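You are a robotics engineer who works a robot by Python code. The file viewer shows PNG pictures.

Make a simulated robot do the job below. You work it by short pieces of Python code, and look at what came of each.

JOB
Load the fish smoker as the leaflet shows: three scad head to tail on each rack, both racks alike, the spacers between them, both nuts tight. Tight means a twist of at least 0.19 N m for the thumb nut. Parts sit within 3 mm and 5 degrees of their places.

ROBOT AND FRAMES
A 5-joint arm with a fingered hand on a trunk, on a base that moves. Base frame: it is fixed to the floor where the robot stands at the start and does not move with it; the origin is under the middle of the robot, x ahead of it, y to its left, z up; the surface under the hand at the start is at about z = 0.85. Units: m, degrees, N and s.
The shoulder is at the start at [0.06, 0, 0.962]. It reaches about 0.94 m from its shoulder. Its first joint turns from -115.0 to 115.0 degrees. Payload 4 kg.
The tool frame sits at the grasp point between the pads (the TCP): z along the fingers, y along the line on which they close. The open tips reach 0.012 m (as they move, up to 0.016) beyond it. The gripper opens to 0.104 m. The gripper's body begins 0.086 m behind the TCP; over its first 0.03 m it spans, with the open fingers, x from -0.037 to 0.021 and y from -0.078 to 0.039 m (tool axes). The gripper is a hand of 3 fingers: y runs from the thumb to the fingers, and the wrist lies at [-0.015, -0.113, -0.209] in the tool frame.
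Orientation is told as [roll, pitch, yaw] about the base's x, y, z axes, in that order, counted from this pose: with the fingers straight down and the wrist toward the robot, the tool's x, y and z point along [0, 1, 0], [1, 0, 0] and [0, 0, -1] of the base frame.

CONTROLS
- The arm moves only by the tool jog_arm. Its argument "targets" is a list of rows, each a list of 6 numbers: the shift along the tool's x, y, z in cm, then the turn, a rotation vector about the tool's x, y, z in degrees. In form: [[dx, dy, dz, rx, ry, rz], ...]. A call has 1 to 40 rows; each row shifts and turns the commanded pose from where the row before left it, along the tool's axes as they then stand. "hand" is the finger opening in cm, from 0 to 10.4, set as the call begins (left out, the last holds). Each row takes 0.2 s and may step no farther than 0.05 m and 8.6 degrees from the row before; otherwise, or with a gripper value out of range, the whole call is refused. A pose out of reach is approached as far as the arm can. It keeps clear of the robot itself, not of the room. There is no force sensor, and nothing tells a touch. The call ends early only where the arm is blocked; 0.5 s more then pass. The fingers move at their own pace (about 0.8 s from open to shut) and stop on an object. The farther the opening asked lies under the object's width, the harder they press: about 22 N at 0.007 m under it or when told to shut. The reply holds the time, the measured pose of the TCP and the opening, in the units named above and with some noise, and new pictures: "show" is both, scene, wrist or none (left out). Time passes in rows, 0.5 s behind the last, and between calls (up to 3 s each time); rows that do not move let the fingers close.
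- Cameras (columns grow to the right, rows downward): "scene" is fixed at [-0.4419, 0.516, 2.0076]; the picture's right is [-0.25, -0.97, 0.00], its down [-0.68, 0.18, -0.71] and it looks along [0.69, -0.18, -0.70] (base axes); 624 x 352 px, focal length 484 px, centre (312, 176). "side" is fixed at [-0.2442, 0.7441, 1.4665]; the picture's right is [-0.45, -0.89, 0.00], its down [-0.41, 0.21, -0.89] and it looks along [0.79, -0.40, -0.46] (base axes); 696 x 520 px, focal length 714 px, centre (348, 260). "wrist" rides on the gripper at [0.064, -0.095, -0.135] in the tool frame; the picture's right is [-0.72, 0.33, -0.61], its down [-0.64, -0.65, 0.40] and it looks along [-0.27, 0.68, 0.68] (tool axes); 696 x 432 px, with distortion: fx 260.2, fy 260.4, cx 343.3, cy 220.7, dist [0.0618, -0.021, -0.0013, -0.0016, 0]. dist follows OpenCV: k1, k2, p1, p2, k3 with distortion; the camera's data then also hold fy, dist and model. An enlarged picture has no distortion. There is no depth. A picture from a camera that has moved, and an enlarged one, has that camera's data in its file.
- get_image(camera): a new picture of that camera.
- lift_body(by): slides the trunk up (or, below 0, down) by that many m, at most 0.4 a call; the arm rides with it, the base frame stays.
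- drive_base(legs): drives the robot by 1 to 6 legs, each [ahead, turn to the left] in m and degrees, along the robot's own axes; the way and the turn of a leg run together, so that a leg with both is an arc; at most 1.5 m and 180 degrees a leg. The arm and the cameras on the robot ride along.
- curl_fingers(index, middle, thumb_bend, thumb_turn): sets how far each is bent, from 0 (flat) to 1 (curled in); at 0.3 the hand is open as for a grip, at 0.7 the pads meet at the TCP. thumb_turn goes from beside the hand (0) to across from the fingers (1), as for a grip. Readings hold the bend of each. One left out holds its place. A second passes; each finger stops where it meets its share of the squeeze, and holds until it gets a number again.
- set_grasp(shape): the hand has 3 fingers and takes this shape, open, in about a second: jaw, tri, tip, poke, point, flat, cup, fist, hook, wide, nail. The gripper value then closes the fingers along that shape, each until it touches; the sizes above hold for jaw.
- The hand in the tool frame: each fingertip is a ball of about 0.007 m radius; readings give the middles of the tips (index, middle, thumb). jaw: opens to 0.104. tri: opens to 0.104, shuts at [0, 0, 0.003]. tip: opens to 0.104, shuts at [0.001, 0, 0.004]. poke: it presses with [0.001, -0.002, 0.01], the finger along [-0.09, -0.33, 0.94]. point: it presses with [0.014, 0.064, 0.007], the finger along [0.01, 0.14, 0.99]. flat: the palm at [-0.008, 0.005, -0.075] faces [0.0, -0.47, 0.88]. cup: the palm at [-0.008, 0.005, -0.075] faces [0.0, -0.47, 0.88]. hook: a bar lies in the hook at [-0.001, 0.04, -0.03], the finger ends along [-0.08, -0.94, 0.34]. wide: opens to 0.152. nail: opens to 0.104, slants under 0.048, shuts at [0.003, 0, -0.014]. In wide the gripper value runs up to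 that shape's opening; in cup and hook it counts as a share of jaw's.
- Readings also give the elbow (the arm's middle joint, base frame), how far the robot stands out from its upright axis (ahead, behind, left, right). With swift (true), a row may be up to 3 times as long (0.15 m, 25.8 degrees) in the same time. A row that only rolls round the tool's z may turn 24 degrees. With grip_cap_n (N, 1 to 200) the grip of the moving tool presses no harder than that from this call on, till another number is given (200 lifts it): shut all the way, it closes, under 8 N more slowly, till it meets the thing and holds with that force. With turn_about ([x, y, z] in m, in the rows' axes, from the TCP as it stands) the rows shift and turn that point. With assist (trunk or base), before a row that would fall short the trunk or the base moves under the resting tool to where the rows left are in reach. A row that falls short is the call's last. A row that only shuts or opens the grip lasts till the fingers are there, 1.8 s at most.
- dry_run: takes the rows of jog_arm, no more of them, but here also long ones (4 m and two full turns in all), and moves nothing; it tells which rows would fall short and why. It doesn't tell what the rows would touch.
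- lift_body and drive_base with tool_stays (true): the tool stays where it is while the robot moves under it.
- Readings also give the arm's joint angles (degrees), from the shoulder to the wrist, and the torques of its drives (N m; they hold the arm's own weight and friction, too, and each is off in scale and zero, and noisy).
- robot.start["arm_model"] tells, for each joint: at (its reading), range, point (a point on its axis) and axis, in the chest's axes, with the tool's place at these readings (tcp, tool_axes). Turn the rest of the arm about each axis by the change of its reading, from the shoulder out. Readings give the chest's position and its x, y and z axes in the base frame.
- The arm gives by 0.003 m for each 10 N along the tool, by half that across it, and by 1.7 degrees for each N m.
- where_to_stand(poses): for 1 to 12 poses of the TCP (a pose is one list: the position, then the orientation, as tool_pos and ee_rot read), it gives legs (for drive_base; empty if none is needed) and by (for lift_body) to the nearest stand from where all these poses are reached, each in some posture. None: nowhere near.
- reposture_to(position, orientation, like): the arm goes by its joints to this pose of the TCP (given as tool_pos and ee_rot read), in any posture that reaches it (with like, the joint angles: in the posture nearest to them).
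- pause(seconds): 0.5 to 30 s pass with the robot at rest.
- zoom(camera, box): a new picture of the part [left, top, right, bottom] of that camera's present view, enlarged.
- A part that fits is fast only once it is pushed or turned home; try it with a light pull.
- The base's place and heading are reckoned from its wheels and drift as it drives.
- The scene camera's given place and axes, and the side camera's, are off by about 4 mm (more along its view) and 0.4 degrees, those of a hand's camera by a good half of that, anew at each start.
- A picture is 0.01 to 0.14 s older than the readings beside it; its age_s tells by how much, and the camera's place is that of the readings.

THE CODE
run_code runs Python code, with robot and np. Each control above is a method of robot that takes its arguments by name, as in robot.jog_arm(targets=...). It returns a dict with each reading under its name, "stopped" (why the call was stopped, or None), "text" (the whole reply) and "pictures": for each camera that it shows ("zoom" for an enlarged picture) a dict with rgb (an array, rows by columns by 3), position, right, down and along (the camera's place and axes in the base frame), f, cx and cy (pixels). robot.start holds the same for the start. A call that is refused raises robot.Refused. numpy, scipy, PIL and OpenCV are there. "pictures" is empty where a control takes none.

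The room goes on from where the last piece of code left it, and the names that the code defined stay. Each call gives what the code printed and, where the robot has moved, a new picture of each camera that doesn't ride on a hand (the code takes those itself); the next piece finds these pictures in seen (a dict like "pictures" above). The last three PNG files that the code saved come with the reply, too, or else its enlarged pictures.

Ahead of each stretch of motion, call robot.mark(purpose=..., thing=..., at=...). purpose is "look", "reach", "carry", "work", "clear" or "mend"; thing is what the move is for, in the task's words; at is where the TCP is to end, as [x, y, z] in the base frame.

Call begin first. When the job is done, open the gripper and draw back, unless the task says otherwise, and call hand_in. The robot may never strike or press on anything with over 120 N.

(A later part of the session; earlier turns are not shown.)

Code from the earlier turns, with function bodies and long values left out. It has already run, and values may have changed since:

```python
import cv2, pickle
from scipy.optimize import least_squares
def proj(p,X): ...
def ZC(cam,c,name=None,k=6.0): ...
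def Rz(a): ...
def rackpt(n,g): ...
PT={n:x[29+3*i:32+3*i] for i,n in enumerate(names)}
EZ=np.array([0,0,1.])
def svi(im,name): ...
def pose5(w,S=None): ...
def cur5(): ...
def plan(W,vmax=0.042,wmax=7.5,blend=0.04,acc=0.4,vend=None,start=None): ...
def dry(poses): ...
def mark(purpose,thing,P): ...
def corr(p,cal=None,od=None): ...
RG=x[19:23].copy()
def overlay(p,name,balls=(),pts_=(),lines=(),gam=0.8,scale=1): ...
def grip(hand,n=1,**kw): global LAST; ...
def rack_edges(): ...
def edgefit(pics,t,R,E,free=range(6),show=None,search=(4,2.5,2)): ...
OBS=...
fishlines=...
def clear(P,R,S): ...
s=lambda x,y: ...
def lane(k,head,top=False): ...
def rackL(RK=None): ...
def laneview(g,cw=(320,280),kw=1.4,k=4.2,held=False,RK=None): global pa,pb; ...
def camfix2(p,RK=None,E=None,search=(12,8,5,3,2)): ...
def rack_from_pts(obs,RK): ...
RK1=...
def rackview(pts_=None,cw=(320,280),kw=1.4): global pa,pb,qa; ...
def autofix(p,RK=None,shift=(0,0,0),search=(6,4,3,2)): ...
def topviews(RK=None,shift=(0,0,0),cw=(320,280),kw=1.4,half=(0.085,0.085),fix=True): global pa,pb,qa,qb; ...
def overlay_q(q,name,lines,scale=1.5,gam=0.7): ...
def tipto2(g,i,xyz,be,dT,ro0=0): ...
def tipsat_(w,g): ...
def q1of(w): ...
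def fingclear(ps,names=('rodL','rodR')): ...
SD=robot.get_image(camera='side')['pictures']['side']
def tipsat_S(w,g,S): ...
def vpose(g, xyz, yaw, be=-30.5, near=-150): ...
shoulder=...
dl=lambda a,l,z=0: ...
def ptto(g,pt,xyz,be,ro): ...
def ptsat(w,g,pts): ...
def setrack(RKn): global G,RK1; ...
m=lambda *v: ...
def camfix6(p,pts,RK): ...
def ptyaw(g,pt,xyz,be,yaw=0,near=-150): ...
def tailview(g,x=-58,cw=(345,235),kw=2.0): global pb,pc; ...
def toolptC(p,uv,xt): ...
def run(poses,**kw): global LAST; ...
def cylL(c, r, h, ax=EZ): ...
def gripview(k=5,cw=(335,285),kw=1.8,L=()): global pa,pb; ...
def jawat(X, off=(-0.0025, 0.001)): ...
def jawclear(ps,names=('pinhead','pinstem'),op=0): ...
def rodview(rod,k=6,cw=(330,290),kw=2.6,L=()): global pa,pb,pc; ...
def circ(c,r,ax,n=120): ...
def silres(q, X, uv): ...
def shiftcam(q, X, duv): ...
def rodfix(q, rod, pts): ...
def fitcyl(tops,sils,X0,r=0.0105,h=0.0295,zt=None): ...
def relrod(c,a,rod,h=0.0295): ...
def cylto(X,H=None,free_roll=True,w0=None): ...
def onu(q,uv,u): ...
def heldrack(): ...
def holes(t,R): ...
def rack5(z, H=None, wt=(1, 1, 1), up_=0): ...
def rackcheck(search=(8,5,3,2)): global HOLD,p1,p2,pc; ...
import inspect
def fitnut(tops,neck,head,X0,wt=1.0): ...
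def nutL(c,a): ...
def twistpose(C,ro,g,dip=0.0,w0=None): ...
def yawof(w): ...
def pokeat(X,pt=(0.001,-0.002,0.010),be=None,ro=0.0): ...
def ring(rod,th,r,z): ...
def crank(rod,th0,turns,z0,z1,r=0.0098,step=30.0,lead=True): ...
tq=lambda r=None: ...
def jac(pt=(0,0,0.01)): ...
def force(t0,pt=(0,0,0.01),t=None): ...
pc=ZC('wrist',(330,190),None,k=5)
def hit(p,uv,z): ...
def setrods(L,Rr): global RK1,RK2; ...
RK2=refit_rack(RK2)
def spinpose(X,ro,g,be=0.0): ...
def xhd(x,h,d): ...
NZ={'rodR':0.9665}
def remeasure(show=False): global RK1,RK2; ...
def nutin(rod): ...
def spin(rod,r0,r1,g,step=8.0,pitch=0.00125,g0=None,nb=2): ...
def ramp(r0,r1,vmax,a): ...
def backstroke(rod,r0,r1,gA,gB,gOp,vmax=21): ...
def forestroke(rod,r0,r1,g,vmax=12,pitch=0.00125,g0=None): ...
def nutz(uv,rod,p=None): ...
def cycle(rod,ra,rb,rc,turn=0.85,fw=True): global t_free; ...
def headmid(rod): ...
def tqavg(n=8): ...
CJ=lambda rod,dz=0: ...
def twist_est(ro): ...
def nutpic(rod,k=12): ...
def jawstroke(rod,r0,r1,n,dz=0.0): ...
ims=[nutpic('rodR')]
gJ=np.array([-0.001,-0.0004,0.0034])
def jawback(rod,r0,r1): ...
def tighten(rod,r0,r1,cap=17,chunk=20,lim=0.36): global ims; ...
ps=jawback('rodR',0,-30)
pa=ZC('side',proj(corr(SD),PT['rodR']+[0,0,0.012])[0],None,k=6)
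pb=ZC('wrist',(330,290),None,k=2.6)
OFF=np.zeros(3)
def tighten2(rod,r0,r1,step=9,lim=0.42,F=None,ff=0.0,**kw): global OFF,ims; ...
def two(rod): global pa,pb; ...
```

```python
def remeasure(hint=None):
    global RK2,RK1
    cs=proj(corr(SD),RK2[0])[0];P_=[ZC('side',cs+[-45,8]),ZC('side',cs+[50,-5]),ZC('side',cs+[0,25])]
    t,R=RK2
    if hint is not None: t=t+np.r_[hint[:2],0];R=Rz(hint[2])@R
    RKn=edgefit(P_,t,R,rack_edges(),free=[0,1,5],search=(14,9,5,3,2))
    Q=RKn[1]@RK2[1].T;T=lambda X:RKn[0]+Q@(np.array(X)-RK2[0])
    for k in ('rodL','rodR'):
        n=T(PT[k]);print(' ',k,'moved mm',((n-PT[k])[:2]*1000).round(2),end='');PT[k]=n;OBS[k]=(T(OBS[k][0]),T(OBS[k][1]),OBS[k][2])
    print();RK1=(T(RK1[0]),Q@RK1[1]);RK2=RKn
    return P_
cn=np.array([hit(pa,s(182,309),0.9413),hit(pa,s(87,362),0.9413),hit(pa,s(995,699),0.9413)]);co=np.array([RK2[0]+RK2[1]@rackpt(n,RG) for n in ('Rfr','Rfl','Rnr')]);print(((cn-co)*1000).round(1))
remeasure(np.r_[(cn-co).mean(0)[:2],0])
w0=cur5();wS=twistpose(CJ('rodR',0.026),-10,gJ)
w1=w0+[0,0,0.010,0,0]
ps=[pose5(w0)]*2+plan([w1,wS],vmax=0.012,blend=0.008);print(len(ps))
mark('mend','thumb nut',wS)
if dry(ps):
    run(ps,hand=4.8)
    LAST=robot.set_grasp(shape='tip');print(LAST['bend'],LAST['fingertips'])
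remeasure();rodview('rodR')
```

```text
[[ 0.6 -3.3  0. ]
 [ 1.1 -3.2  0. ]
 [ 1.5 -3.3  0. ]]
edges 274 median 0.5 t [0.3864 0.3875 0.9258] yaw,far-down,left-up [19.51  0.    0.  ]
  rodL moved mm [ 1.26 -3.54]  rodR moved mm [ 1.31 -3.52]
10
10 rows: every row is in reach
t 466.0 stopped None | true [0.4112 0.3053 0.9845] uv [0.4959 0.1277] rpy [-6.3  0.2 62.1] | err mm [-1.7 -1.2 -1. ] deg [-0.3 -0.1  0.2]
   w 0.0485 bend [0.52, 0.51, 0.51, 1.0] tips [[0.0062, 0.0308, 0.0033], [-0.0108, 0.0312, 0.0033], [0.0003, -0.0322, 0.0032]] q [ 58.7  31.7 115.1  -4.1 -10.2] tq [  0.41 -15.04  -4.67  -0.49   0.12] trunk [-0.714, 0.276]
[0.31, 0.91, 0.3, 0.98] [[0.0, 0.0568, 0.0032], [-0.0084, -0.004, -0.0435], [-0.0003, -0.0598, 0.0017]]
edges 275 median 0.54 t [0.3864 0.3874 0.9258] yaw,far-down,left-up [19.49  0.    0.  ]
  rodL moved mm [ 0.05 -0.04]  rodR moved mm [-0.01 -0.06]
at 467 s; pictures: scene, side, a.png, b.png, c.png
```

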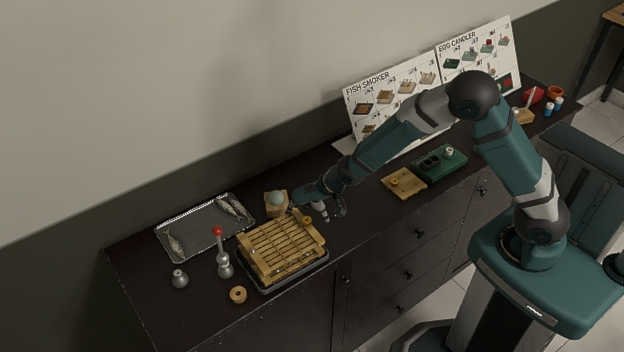

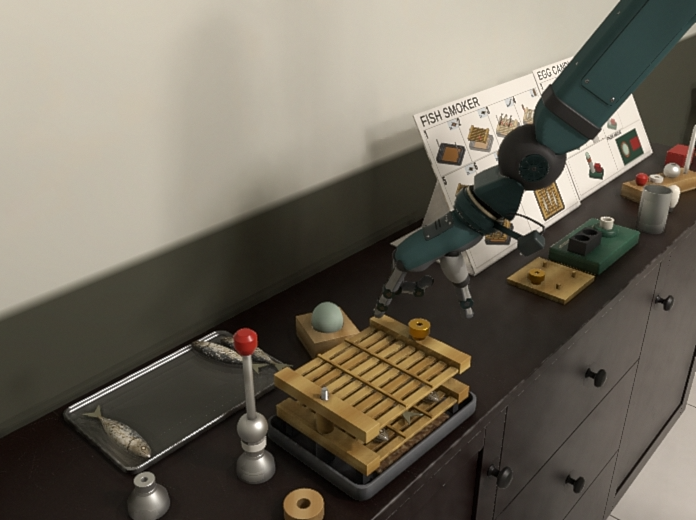

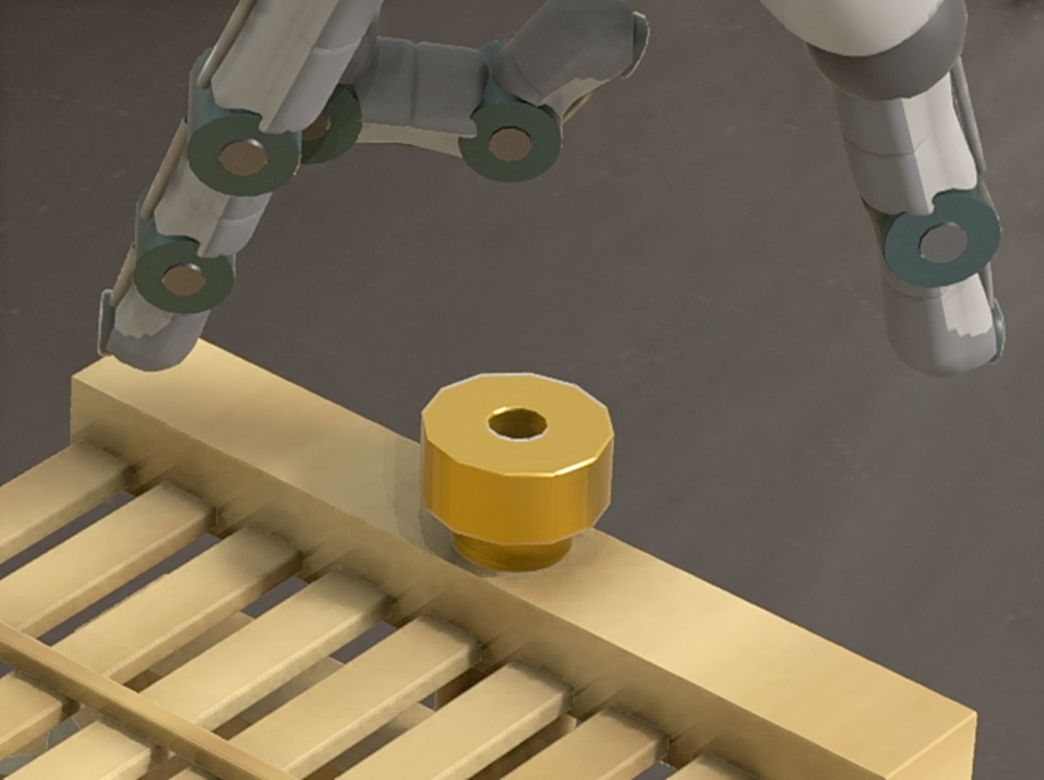

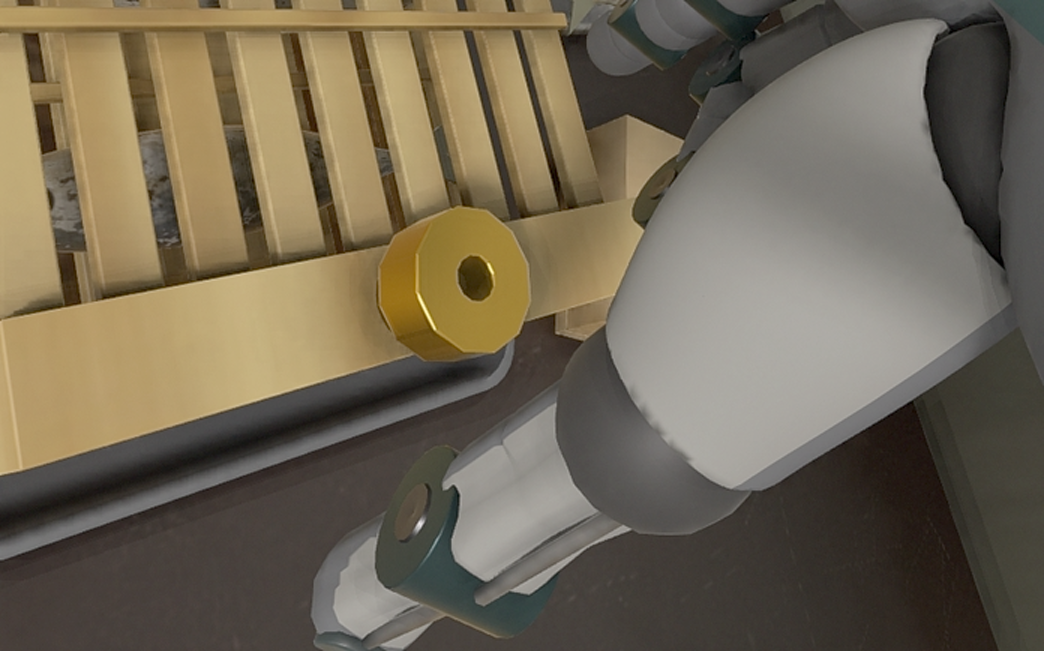

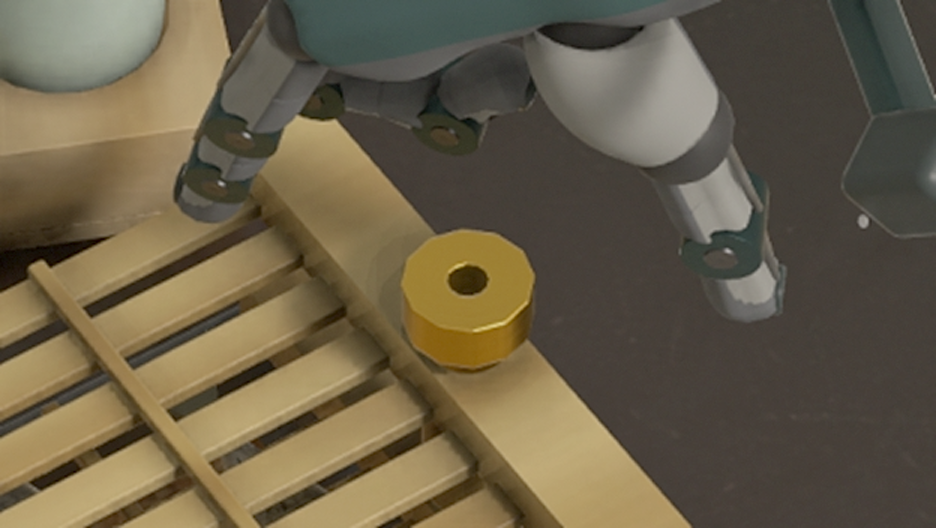

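```python
NZ['rodR']=nutz(s(517,423.5),'rodR')
print('side',hit(pa,s(517,423.5),NZ['rodR']),'scene',hit(pc,s(468,279.5),NZ['rodR']),'wrist',hit(pb,s(475.5,278),NZ['rodR']),'model',PT['rodR'])
P,R=pose5(cur5());q=corr(pa)
def onplane(q,uv,x):
    P,R=pose5(cur5());d=q['along']+q['right']*(uv[0]-q['cx'])/q['f']+q['down']*(uv[1]-q['cy'])/q['f'];o=R.T@(q['position']-P);dd=R.T@d
    return o+dd*(x-o[0])/dd[0]
print('mid DIP',onplane(q,s(511,144),-0.002)*1000,'mid PIP',onplane(q,s(315,124),-0.003)*1000,'idx DIP',onplane(q,s(184,280),0.008)*1000,'idx PIP',onplane(q,s(243,157),0.0095)*1000,'thumb IP',onplane(q,s(943,242),0.009)*1000)
gJ=np.array([0.0003,-0.0003,0.0035])
caps={'midDIP':([-0.017,-0.002,-0.028],[-0.002,-0.002,-0.028],0.007),'midPIP':([-0.019,0.025,-0.029],[-0.003,0.025,-0.029],0.008),'idxDIP':([-0.007,0.024,-0.011],[0.008,0.024,-0.011],0.007),'thIP':([-0.008,-0.028,-0.017],[0.010,-0.028,-0.017],0.008),'thMCP':([0.008,-0.042,-0.05],[0.012,-0.042,-0.05],0.0135)}
for ro in (-70,-60,-50,0,50,60,70):
    w=twistpose(CJ('rodR'),ro,gJ,w0=np.r_[CJ('rodR'),50,ro]);P,R=pose5(w);o={}
    for k,(a_,b_,r_) in caps.items():
        ax=R@(np.array(b_)-a_);ax/=np.linalg.norm(ax);X=np.r_[circ(P+R@a_,r_,ax,24),circ(P+R@b_,r_,ax,24)]
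        rr=np.linalg.norm(X[:,:2]-PT['rodR'][:2],axis=1);o[k]=(round(1000*(X[:,2].min()-0.9413)),round(1000*np.maximum(rr-0.0136,X[:,2]-NZ['rodR']).min()))
    print(ro,'be %.0f yaw %.0f tilt %.0f'%(w[3],yawof(w),np.degrees(np.arcsin(R[2,0]))),o,clear(P,R,shoulder()),'cam z %.3f'%(P+R@[0.066,-0.1,-0.14])[2])
```

```text
nut top z 0.9616 gap 0.25 mm, col err -0.9 px
side [0.414  0.3056 0.9616] scene [0.4143 0.3051 0.9615] wrist [0.4146 0.3045 0.9616] model [0.4139 0.3054 0.9549]
mid DIP [ -2.       2.8157 -23.8393] mid PIP [ -3.      30.4743 -26.3248] idx DIP [ 8.     48.7311 -6.9065] idx PIP [  9.5     41.0601 -29.6448] thumb IP [  9.     -57.358  -15.4878]
-70 be 66 yaw 106 tilt -59 {'midDIP': (29, 9), 'midPIP': (30, 15), 'idxDIP': (12, 6), 'thIP': (13, 10), 'thMCP': (25, 39)} (0.047, 'thumb', 'rodR', 'D', 0.364, 'q6', -52) cam z 0.974
-60 be 56 yaw 101 tilt -46 {'midDIP': (33, 13), 'midPIP': (34, 14), 'idxDIP': (14, 6), 'thIP': (16, 10), 'thMCP': (34, 35)} (0.048, 'thumb', 'rodR', 'D', 0.378, 'q6', -35) cam z 1.008
-50 be 50 yaw 94 tilt -36 {'midDIP': (36, 16), 'midPIP': (37, 16), 'idxDIP': (16, 6), 'thIP': (19, 11), 'thMCP': (41, 31)} (0.049, 'thumb', 'rodR', 'D', 0.396, 'q6', -22) cam z 1.034
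0 be 37 yaw 53 tilt 0 {'midDIP': (39, 19), 'midPIP': (39, 19), 'idxDIP': (22, 6), 'thIP': (27, 10), 'thMCP': (55, 35)} (0.05, 'thumb', 'rodR', 'D', 0.437, 'q6', -1) cam z 1.100
50 be 50 yaw 13 tilt 36 {'midDIP': (25, 13), 'midPIP': (23, 14), 'idxDIP': (17, 6), 'thIP': (20, 11), 'thMCP': (52, 32)} (0.05, 'thumb', 'rodR', 'D', 0.384, 'q6', -27) cam z 1.111
60 be 56 yaw 7 tilt 46 {'midDIP': (19, 10), 'midPIP': (18, 16), 'idxDIP': (15, 6), 'thIP': (17, 11), 'thMCP': (48, 29)} (0.05, 'thumb', 'rodR', 'D', 0.369, 'q6', -40) cam z 1.103
70 be 66 yaw 2 tilt 59 {'midDIP': (13, 9), 'midPIP': (11, 18), 'idxDIP': (12, 6), 'thIP': (14, 11), 'thMCP': (42, 31)} (0.049, 'thumb', 'rodR', 'D', 0.362, 'q6', -56) cam z 1.087
at 467 s; pictures: none, as the robot has not moved
```

```python
FREE=[([59,33.6,111.5,-2.2,-0.2],[0.13,-14.86,-5.08,-0.51,0.13]),([59,33.6,111.5,-2.2,-0.2],[0.29,-15.13,-4.55,-0.49,0.09]),([59.3,31.9,107.8,8.1,-7.1],[0.12,-15.78,-4.8,-0.51,0.22]),([59.2,51.5,72.1,56.6,-10],[0.55,-19.34,-5.8,0.12,0.04]),([54.7,42.6,94.5,43,-169.3],[0.12,-16.78,-5.18,0.08,0.03]),([54.5,42.3,95.5,42,-169.3],[0.42,-17.24,-4.81,0.12,0.1]),([54.4,42.3,95.9,41.6,-169.4],[0.16,-17.2,-4.8,0.11,0.09]),([54.4,42.3,95.7,41.9,-169.4],[0.32,-17.63,-5.25,0.2,0.08]),([55.8,32,120.6,-18.1,-42.1],[0.1,-14.04,-4.17,-0.61,0.06]),([55.8,35.6,120.1,-21.1,-41.9],[-0.05,-14.62,-4.01,-0.7,0.09]),([56.9,35.3,116.7,-13,-30.1],[0.69,-15.54,-3.93,-0.47,0.11]),([58.7,31.7,115.1,-4.1,-10.2],[0.41,-15.04,-4.67,-0.49,0.12])]
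sd=lambda a:np.sin(np.radians(a));cd=lambda a:np.cos(np.radians(a))
def gmodel(q,p):
    be=180-q[1]-q[2]-q[3];ro=q[4];hnd=-p[0]*sd(be)+cd(be)*(p[1]*sd(ro)+p[2]*cd(ro));f=-p[3]*sd(q[1]+q[2]-6)
    return np.array([p[4],p[5]-p[6]*sd(q[1]+6.3)+f+hnd,p[7]+f+hnd,p[8]+hnd,p[9]+sd(be)*(p[10]*cd(ro)+p[11]*sd(ro))])
def gfit():
    global GP
    e=lambda p:np.r_[np.concatenate([(gmodel(q,p)-t)/[0.2,0.35,0.2,0.05,0.04] for q,t in FREE]),p[[1,2,10,11]]/0.1,p[[5,7]]/1.0]
    r=least_squares(e,np.array([1,0,0,6,0,0,15,0,0,0.1,0,0.]));GP=r.x;print('gravity fit',GP.round(2),'rms',np.sqrt((r.fun**2).mean()).round(2))
qnow=lambda:np.array(LAST['joint angles'])[[0,1,3,5,6]]
def addfree(): FREE.append((qnow(),tq()))
gfit()
def twist_est(ro=None):
    J=jac(gJ);dt=tq()-gmodel(qnow(),GP);Wt=1/np.array([0.25,0.4,0.25,0.08])
    F=np.linalg.lstsq(-J[:4,:3]*Wt[:,None],dt[:4]*Wt,rcond=None)[0];res=dt[4]+J[4,:3]@F
    R=pose5(cur5())[1];y=R[:,1];x=np.cross(EZ,y);T=res/(-J[4,5]);print('  roll %.0f F x,y,z'%qnow()[4],np.array([F@x,F@y,F[2]]).round(1),'roll resid %.3f -> twist %.3f'%(res,T));return T,F
def sheet(ims,name='c.png'):
    im=[cv2.resize(i[80:450,150:550],None,fx=0.85,fy=0.85,interpolation=cv2.INTER_AREA) for i in ims];im+=[im[0]*0]*(-len(im)%3)
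    svi(np.vstack([np.hstack(im[i:i+3]) for i in range(0,len(im),3)]),name)
CJ=lambda rod,dz=0:np.r_[PT[rod][:2],NZ[rod]-0.0052+dz]
wG=twistpose(CJ('rodR'),-55,gJ,w0=np.r_[CJ('rodR'),52,-55]);wH=twistpose(CJ('rodR',0.016),-48,gJ,w0=wG)
ps=plan([wH,wG],vmax=0.009,blend=0.008);print(len(ps))
mark('reach','thumb nut',wG)
if dry(ps):
    run(ps,hand=3.8);addfree();gfit()
    grip(0,grip_cap_n=16);twist_est();ims=[nutpic('rodR')]
    mark('work','thumb nut',twistpose(CJ('rodR'),55,gJ))
    for a_,b_ in ((-55,-20),(-20,15),(15,55)):
        run(jawstroke('rodR',a_,b_,6));T,F=twist_est();ims.append(nutpic('rodR'))
        if T>0.36 or np.hypot(*F[:2])>5.5: break
    sheet(ims)
remeasure();two('rodR')
```

```text
gravity fit [ 1.04  0.    0.    7.26  0.27 -0.05 15.49  0.56  0.12  0.07  0.09  0.06] rms 1.0
10
10 rows: every row is in reach
t 469.4 stopped None | true [0.4109 0.305  0.9581] uv [0.4956 0.1275] rpy [-40.8   0.   97.8] | err mm [-0.9 -0.4 -1.1] deg [ 0.  -0.1 -0.1]
   w 0.0377 bend [0.55, 0.93, 0.55, 1.0] tips [[-0.0001, 0.0258, 0.0045], [-0.0091, -0.0042, -0.0464], [0.0, -0.0274, 0.0034]] q [ 55.7  36.7 125.  -34.5 -55.1] tq [ -0.26 -14.63  -3.72  -0.76   0.14] trunk [-0.714, 0.276]
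gravity fit [ 1.06  0.02  0.01  6.79  0.23 -0.01 16.    0.22  0.13  0.08  0.08  0.02] rms 1.05
t 470.7 stopped None | true [0.4102 0.3057 0.9576] uv [0.4952 0.1285] rpy [-40.7   0.   97.8] | err mm [-1.7  0.3 -1.6] deg [ 0.  -0.  -0.1]
   w 0.0244 bend [0.62, 0.94, 0.6, 1.0] tips [[0.0006, 0.0172, 0.0039], [-0.0095, -0.0046, -0.0488], [-0.0001, -0.0194, 0.0026]] q [ 55.6  36.6 124.9 -34.2 -55. ] tq [  1.05 -13.85  -2.93  -0.45   0.1 ] trunk [-0.714, 0.276]
  roll -55 F x,y,z [0.9 1.2 1.3] roll resid 0.024 -> twist 0.040
t 472.4 stopped None | true [0.4106 0.3059 0.959 ] uv [0.4957 0.1285] rpy [-12.4  -0.2  70.8] | err mm [-2.9  0.1 -0.8] deg [ 0.2 -0.1  0.4]
   w 0.0212 bend [0.63, 1.0, 0.62, 1.0] tips [[0.0002, 0.0165, 0.0038], [-0.0093, -0.0028, -0.0582], [-0.0017, -0.0179, 0.0014]] q [ 57.8  35.1 115.7  -9.7 -20.1] tq [  4.24 -14.41  -3.66  -0.31  -0.05] trunk [-0.714, 0.276]
  roll -20 F x,y,z [6.9 2.5 1.2] roll resid 0.129 -> twist 0.166
edges 276 median 0.52 t [0.3868 0.387  0.9258] yaw,far-down,left-up [19.51  0.    0.  ]
  rodL moved mm [ 0.29 -0.42]  rodR moved mm [ 0.34 -0.4 ]
at 472 s; pictures: scene, side, c.png, a.png, b.png
```

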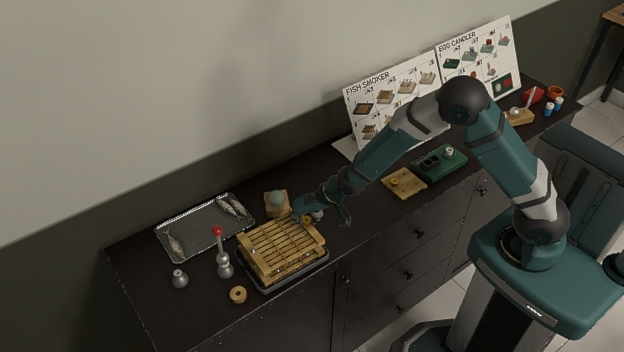

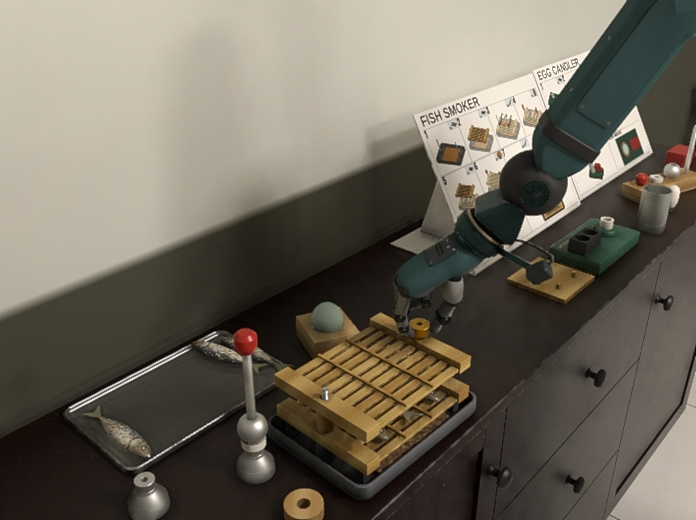

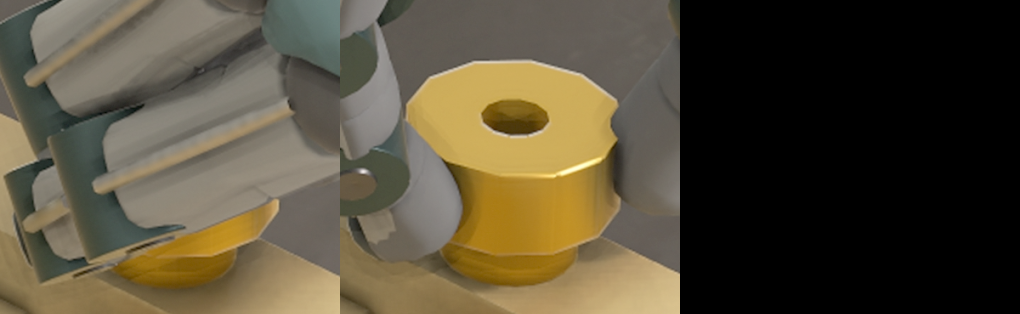

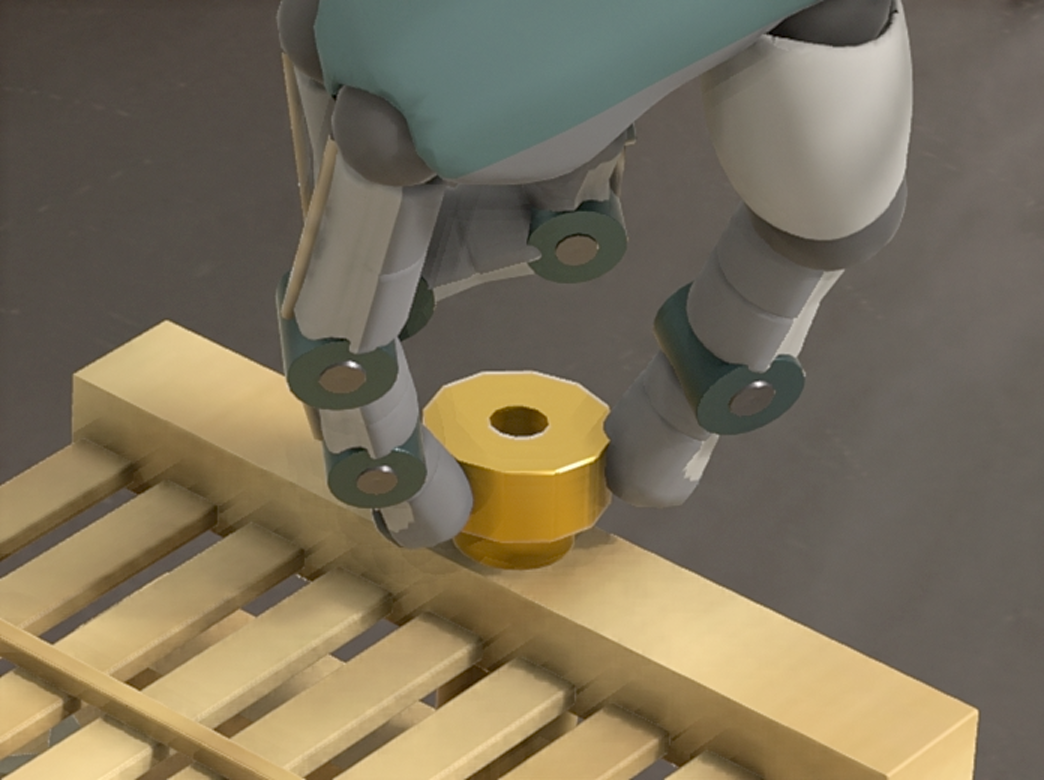

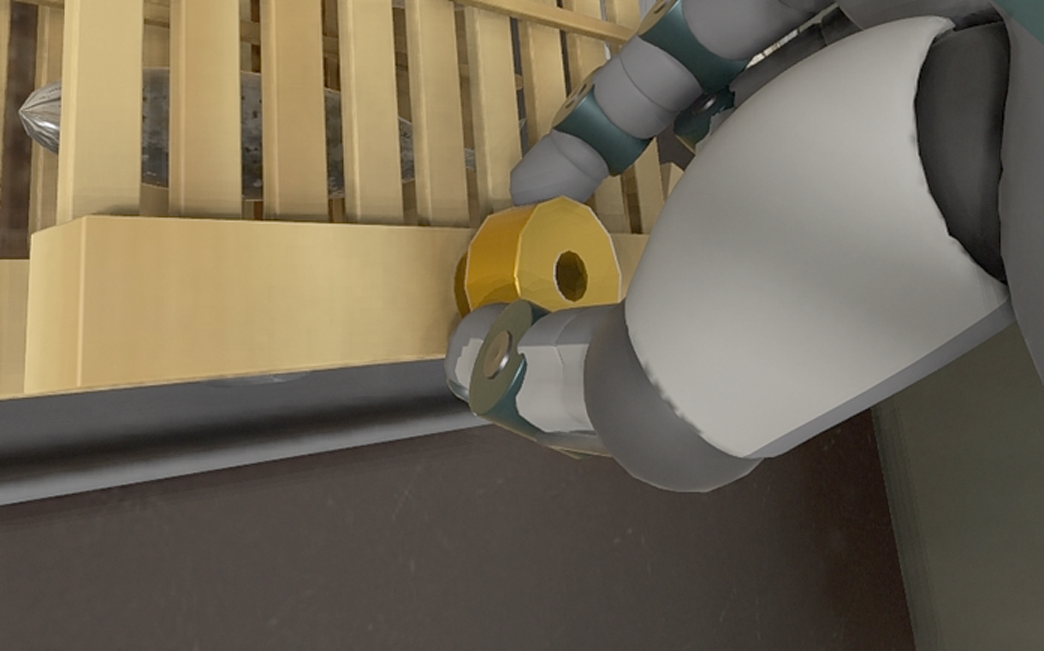

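```python
print(nutz(s(519,421.5),'rodR'))
def steps(rod,ros,shifts,**kw):
    global ims,OFF
    ims=[nutpic(rod)]
    for ro,sh in zip(ros,shifts):
        y=pose5(cur5())[1][:,1];x=np.cross(EZ,y);OFF+=(sh[0]*x+sh[1]*y+sh[2]*EZ)/1000
        w=twistpose(CJ(rod)+OFF,ro,gJ);wm=(w+cur5())/2
        run([pose5(wm),pose5(w)],**kw);T,F=twist_est();ims.append(nutpic(rod))
        if T>0.42 or np.hypot(*F[:2])>8.5: break
    sheet(ims)
P,R=pose5(cur5());OFF=P+R@gJ-CJ('rodR');print(OFF*1000)
mark('work','thumb nut',twistpose(CJ('rodR'),4,gJ))
steps('rodR',[-12,-4,4],[(1.0,0.6,-0.3),(0.3,0,-0.2),(0,0,0)],hand=0,grip_cap_n=200)
remeasure();two('rodR')
```

```text
nut top z 0.9616 gap 0.30 mm, col err -0.3 px
0.9616
[-0.3416  0.3965  0.0001]
t 473.3 stopped None | true [0.4103 0.3065 0.9578] uv [0.4956 0.1292] rpy [-7.3  0.1 63.7] | err mm [-2.9 -0.1 -1.8] deg [-0.1  0.   0.1]
   w 0.0122 bend [0.71, 0.99, 0.66, 1.0] tips [[0.002, 0.0038, 0.001], [-0.009, -0.0039, -0.0568], [0.0031, -0.0062, -0.0001]] q [ 58.4  35.2 114.8  -7.5 -12. ] tq [  1.68 -15.72  -4.31  -0.46   0.01] trunk [-0.714, 0.276]
  roll -12 F x,y,z [ 2.5  1.4 -1.3] roll resid -0.006 -> twist -0.007
t 474.2 stopped None | true [0.4097 0.3054 0.9577] uv [0.4946 0.1284] rpy [-2.5  0.4 56.9] | err mm [-3.5 -1.2 -1.7] deg [-0.4  0.1  0.2]
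   w 0.0023 bend [0.71, 0.95, 0.69, 1.0] tips [[0.0013, 0.0017, 0.0021], [-0.0087, -0.0041, -0.0503], [0.0013, -0.0069, 0.0019]] q [ 59.1  35.4 114.5  -6.6  -4.1] tq [  3.02 -15.36  -5.03  -0.83  -0.06] trunk [-0.714, 0.276]
  roll -4 F x,y,z [ 5.1 -1.6  0.7] roll resid -0.002 -> twist -0.002
t 475.1 stopped None | true [0.4101 0.3055 0.9576] uv [0.495  0.1284] rpy [ 2.5  0.4 49.9] | err mm [-3.4 -0.9 -1.7] deg [-0.2  0.3  0.1]
   w 0.0 bend [0.71, 0.97, 0.7, 1.0] tips [[0.0024, 0.0022, 0.0034], [-0.0091, -0.0045, -0.0535], [0.0, -0.0069, 0.002]] q [ 59.6  35.5 114.9  -7.1   4. ] tq [  3.51 -15.81  -5.09  -0.71  -0.05] trunk [-0.714, 0.276]
  roll 4 F x,y,z [ 5.9 -1.1 -0.8] roll resid 0.024 -> twist 0.030
edges 83 median 0.04 t [0.3891 0.3919 0.9258] yaw,far-down,left-up [21.21  0.    0.  ]
  rodL moved mm [-0.06  3.95]  rodR moved mm [4.79 5.72]
at 475 s; pictures: scene, side, c.png, a.png, b.png
```

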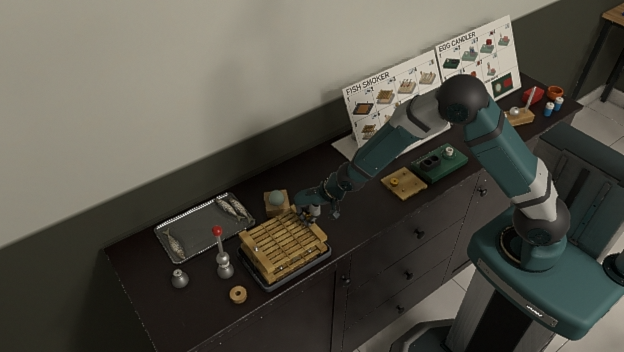

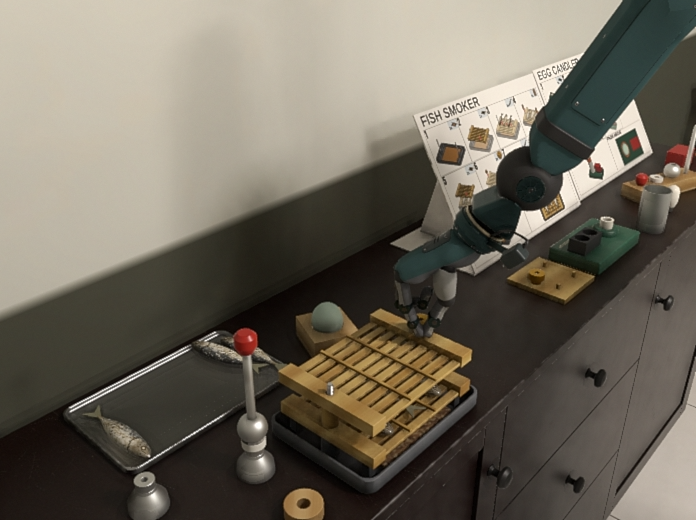

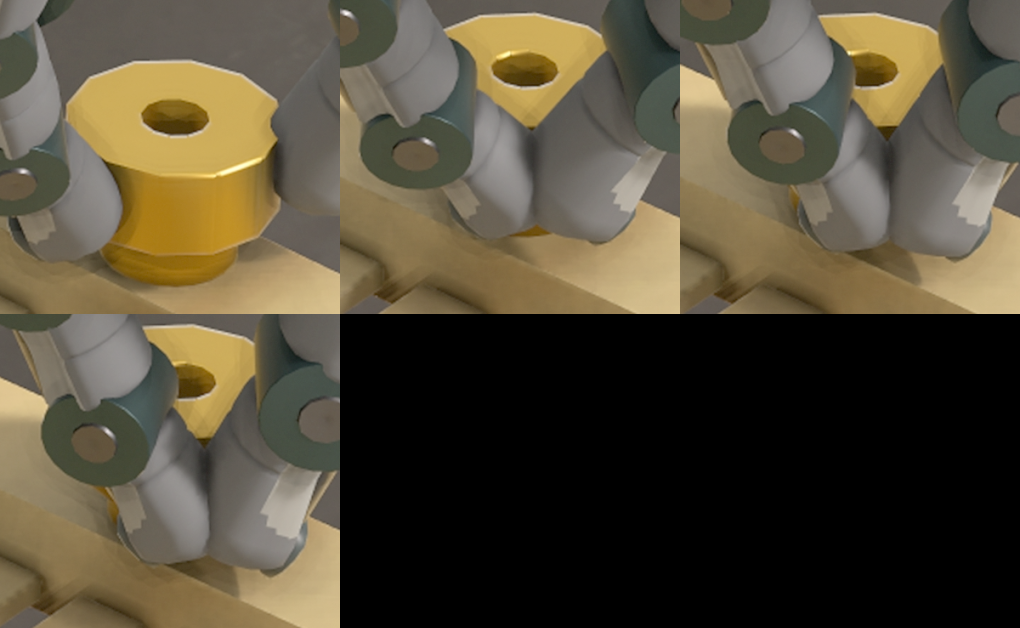

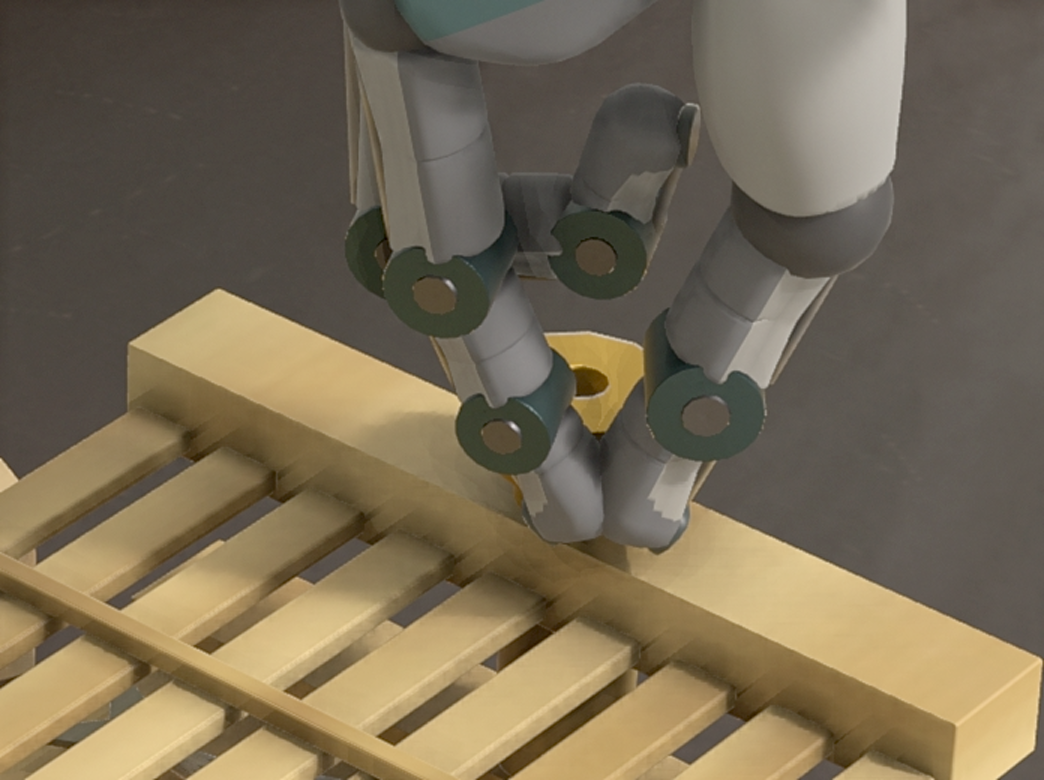

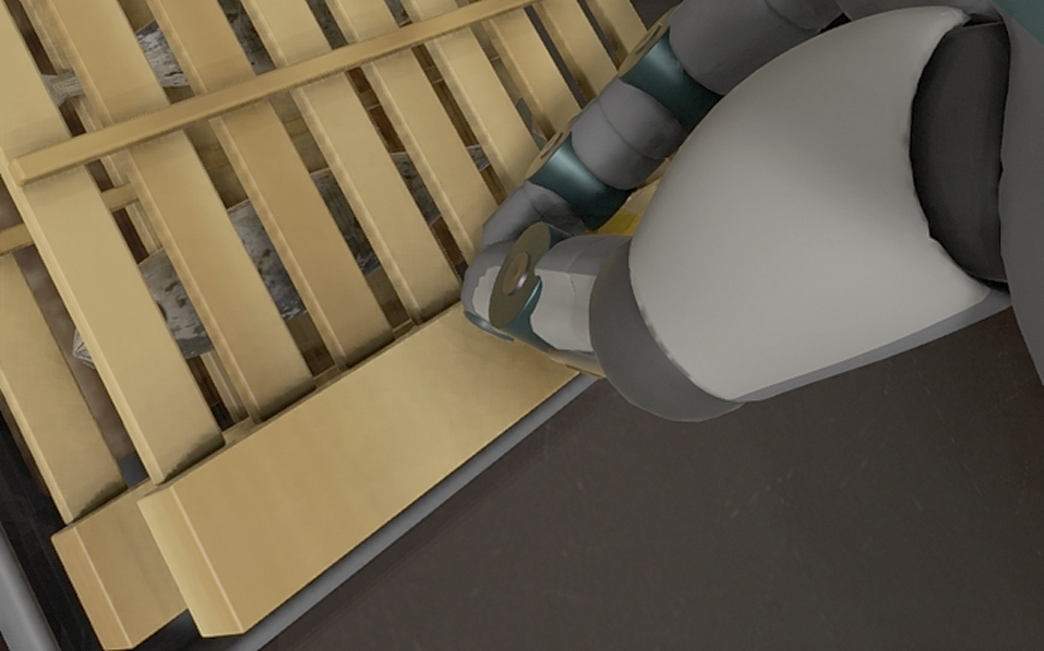

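```python
cn=np.array([hit(pa,s(219,290),0.9413),hit(pa,s(128,342),0.9413),hit(pa,s(1041,660),0.9413)]);co=np.array([RK2[0]+RK2[1]@rackpt(n,RG) for n in ('Rfr','Rfl','Rnr')]);print(((cn-co)*1000).round(1))
def hint_from(cn,co):
    a_=lambda c:np.degrees(np.arctan2(*(c[0]-c[2])[1::-1]));da=a_(cn)-a_(co);t=cn.mean(0)+Rz(da)@(RK2[0]-co.mean(0));return np.r_[(t-RK2[0])[:2],da]
remeasure(hint_from(cn,co))
w0=cur5();y=pose5(w0)[1][:,1];x=np.cross(EZ,y)
w1=w0.copy();w1[:3]+=0.004*x+0.001*EZ;w2=w1+[0,0,0.016,0,0]
gJ=np.array([0.0015,-0.0004,0.003]);wS=twistpose(CJ('rodR',0.026),-8,gJ)
ps=[pose5(w1)]+plan([w2,wS],vmax=0.012,blend=0.008,start=w1);print(len(ps))
mark('mend','thumb nut',wS)
if dry(ps):
    run(ps);addfree()
    LAST=robot.set_grasp(shape='jaw');print(LAST['bend'],LAST['fingertips']);addfree();gfit()
remeasure();rodview('rodR')
pz=ZC('side',proj(corr(SD),RK2[0]-[0,0,0.03])[0],None,k=2.8);overlay(pz,'c.png',scale=1.5,gam=0.6)
```

```text
[[  4.1 -12.8   0. ]
 [  5.  -12.9   0. ]
 [  4.7 -12.5   0. ]]
edges 294 median 0.73 t [0.3942 0.3789 0.9258] yaw,far-down,left-up [21.18  0.    0.  ]
  rodL moved mm [  5.09 -12.95]  rodR moved mm [  5.   -12.98]
7
7 rows: every row is in reach
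t 476.9 stopped None | true [0.4234 0.296  0.9828] uv [0.5038 0.1145] rpy [-4.8  0.1 58.6] | err mm [-1.9 -1.4 -2.7] deg [-0.1  0.1  0. ]
   w 0.0 bend [0.71, 1.0, 0.7, 1.0] tips [[0.0024, 0.0022, 0.0034], [-0.0092, -0.0025, -0.0585], [-0.0022, -0.0053, 0.0017]] q [ 60.4  31.9 115.   -4.1  -8. ] tq [  0.87 -14.87  -5.05  -0.51   0.11] trunk [-0.714, 0.276]
[0.34, 0.37, 0.32, 0.98] [[0.0042, 0.0533, 0.0042], [-0.0111, 0.0506, 0.0044], [0.0007, -0.0523, 0.0042]]
gravity fit [ 1.07 -0.01  0.    6.74  0.27 -0.06 16.    0.14  0.12  0.07  0.07  0.01] rms 1.1
edges 285 median 0.75 t [0.3944 0.3788 0.9258] yaw,far-down,left-up [21.25  0.    0.  ]
  rodL moved mm [ 0.15 -0.14]  rodR moved mm [ 0.34 -0.07]
at 480 s; pictures: scene, side, a.png, b.png, c.png
```

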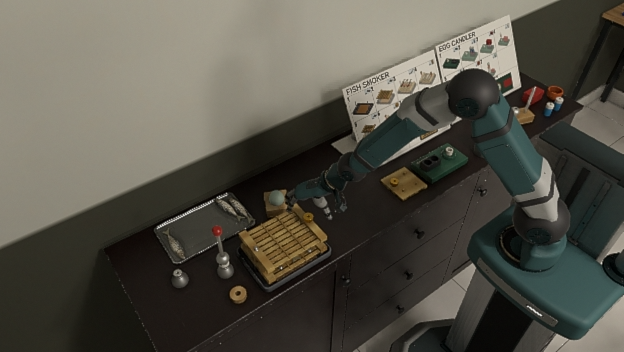

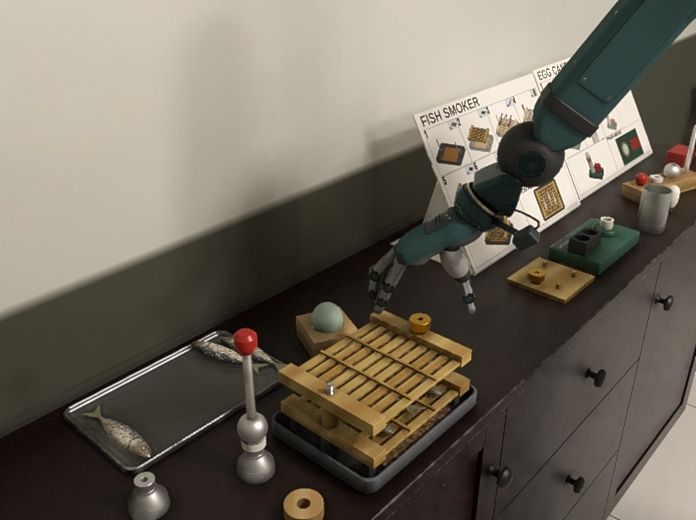

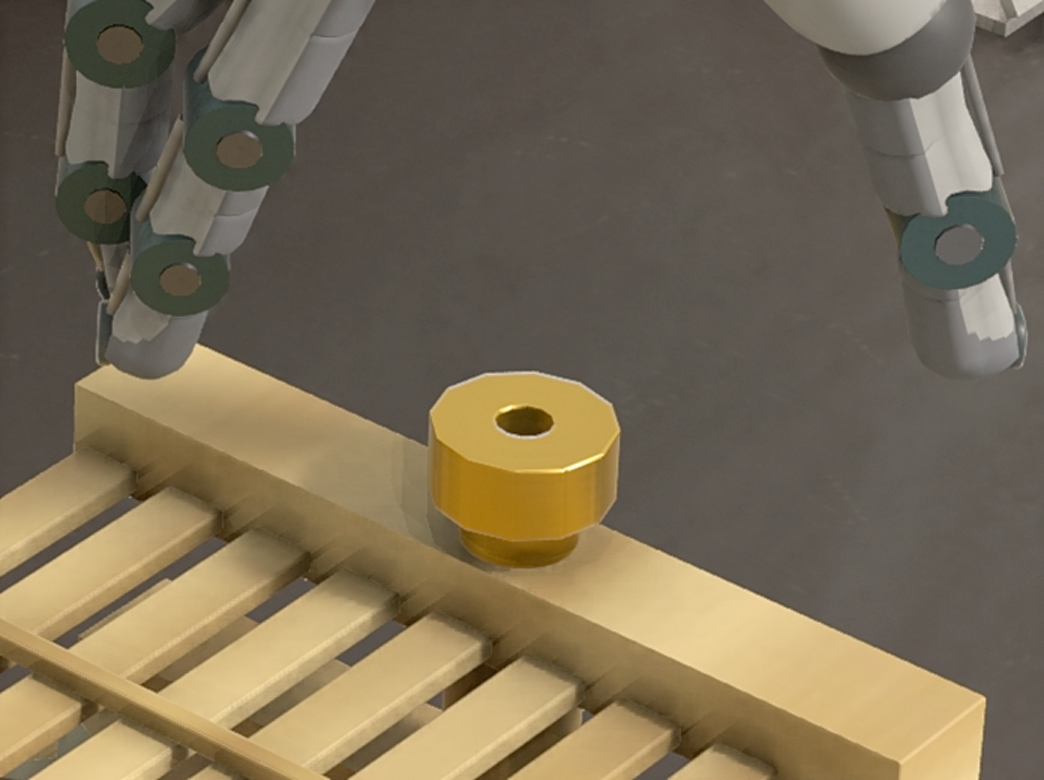

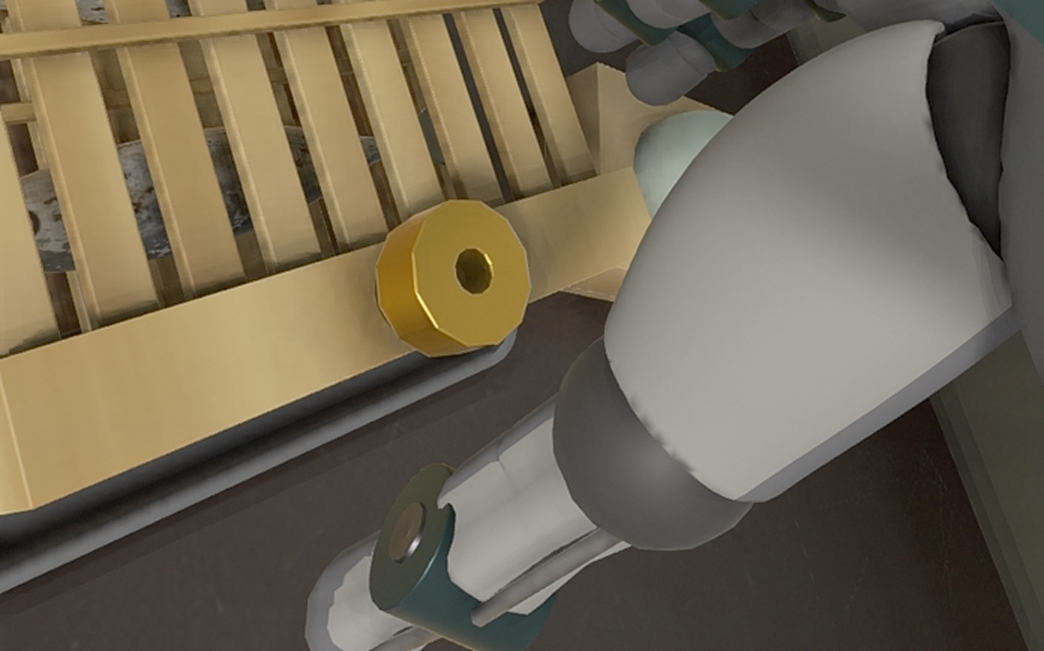

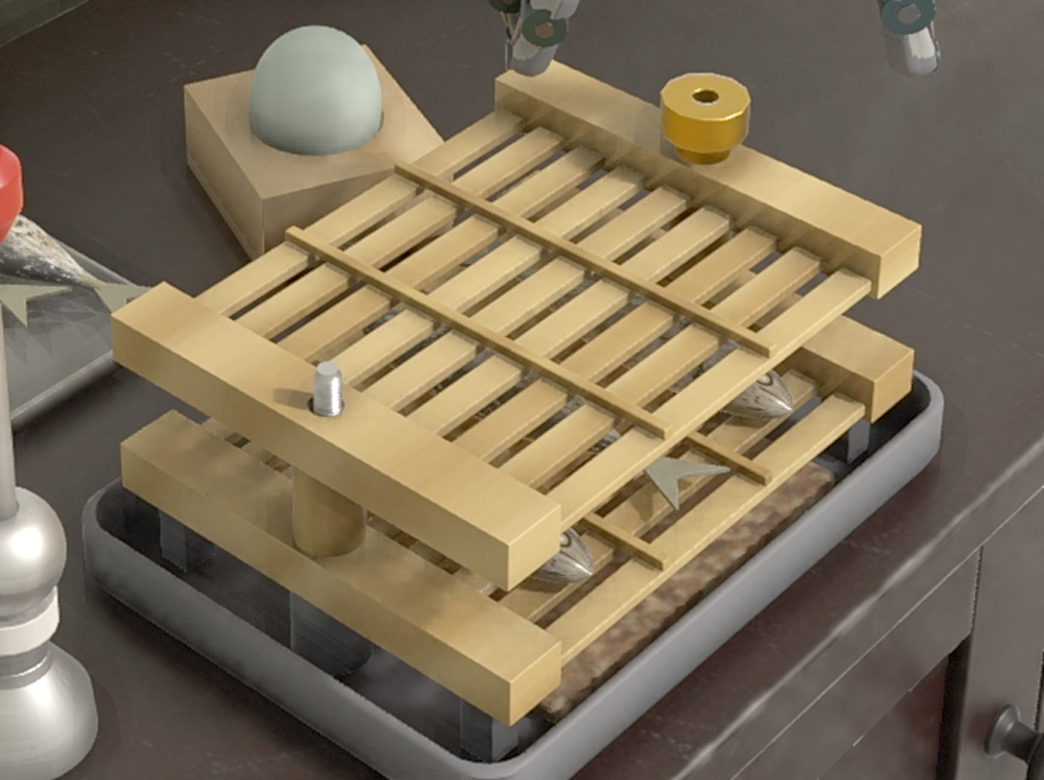

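```python
cs=proj(corr(SD),RK2[0])[0];P_=[ZC('side',cs+[-45,8]),ZC('side',cs+[50,-5]),ZC('side',cs+[0,25])]
RKf=edgefit(P_,RK2[0],RK2[1],rack_edges(),free=range(6),search=(4,3,2))
pl=ZC('side',proj(corr(SD),PT['rodL'])[0],None,k=6);overlay(pl,'a.png',scale=1.5,gam=0.65,lines=rackL(RK2)+cylL(PT['rodL'],0.003,0.0))
print('nut side',hit(pa,s(524.5,421.5),0.9616),'scene',PT['rodR'])
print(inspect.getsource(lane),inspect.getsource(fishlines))
def lanefish(RK,z,heads=('front','back','front')):
    L=[]
    for k,h in zip((-1,0,1),heads):
        sg=-1 if h=='front' else 1;L.append([RK[0]+RK[1]@np.array([sg*0.0654,0.05*k,z]),RK[0]+RK[1]@np.array([-sg*0.0654,0.05*k,z])])
    return L
print(RK1[0],RK2[0])
pf=ZC('side',proj(corr(SD),RK1[0]+RK1[1]@[-0.06,0,0.01])[0],None,k=5);overlay(pf,'b.png',scale=1.5,gam=0.6,lines=rackL(RK1)+lanefish(RK1,0.0143))
```

```text
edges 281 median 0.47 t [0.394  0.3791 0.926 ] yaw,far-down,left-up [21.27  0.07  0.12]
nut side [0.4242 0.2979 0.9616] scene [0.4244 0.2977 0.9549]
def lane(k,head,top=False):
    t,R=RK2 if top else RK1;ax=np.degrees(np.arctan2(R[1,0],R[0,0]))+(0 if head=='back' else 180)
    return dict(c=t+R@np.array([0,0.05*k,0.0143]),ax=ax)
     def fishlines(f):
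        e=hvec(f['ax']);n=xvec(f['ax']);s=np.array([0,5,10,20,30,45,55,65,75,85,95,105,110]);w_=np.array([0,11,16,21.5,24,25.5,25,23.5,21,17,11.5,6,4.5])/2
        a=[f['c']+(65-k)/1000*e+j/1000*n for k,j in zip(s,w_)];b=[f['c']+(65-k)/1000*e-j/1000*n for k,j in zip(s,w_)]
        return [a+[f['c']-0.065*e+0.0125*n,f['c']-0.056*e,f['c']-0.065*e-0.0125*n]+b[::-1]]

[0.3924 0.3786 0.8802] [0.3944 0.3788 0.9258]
at 484 s; pictures: a.png, b.png
```

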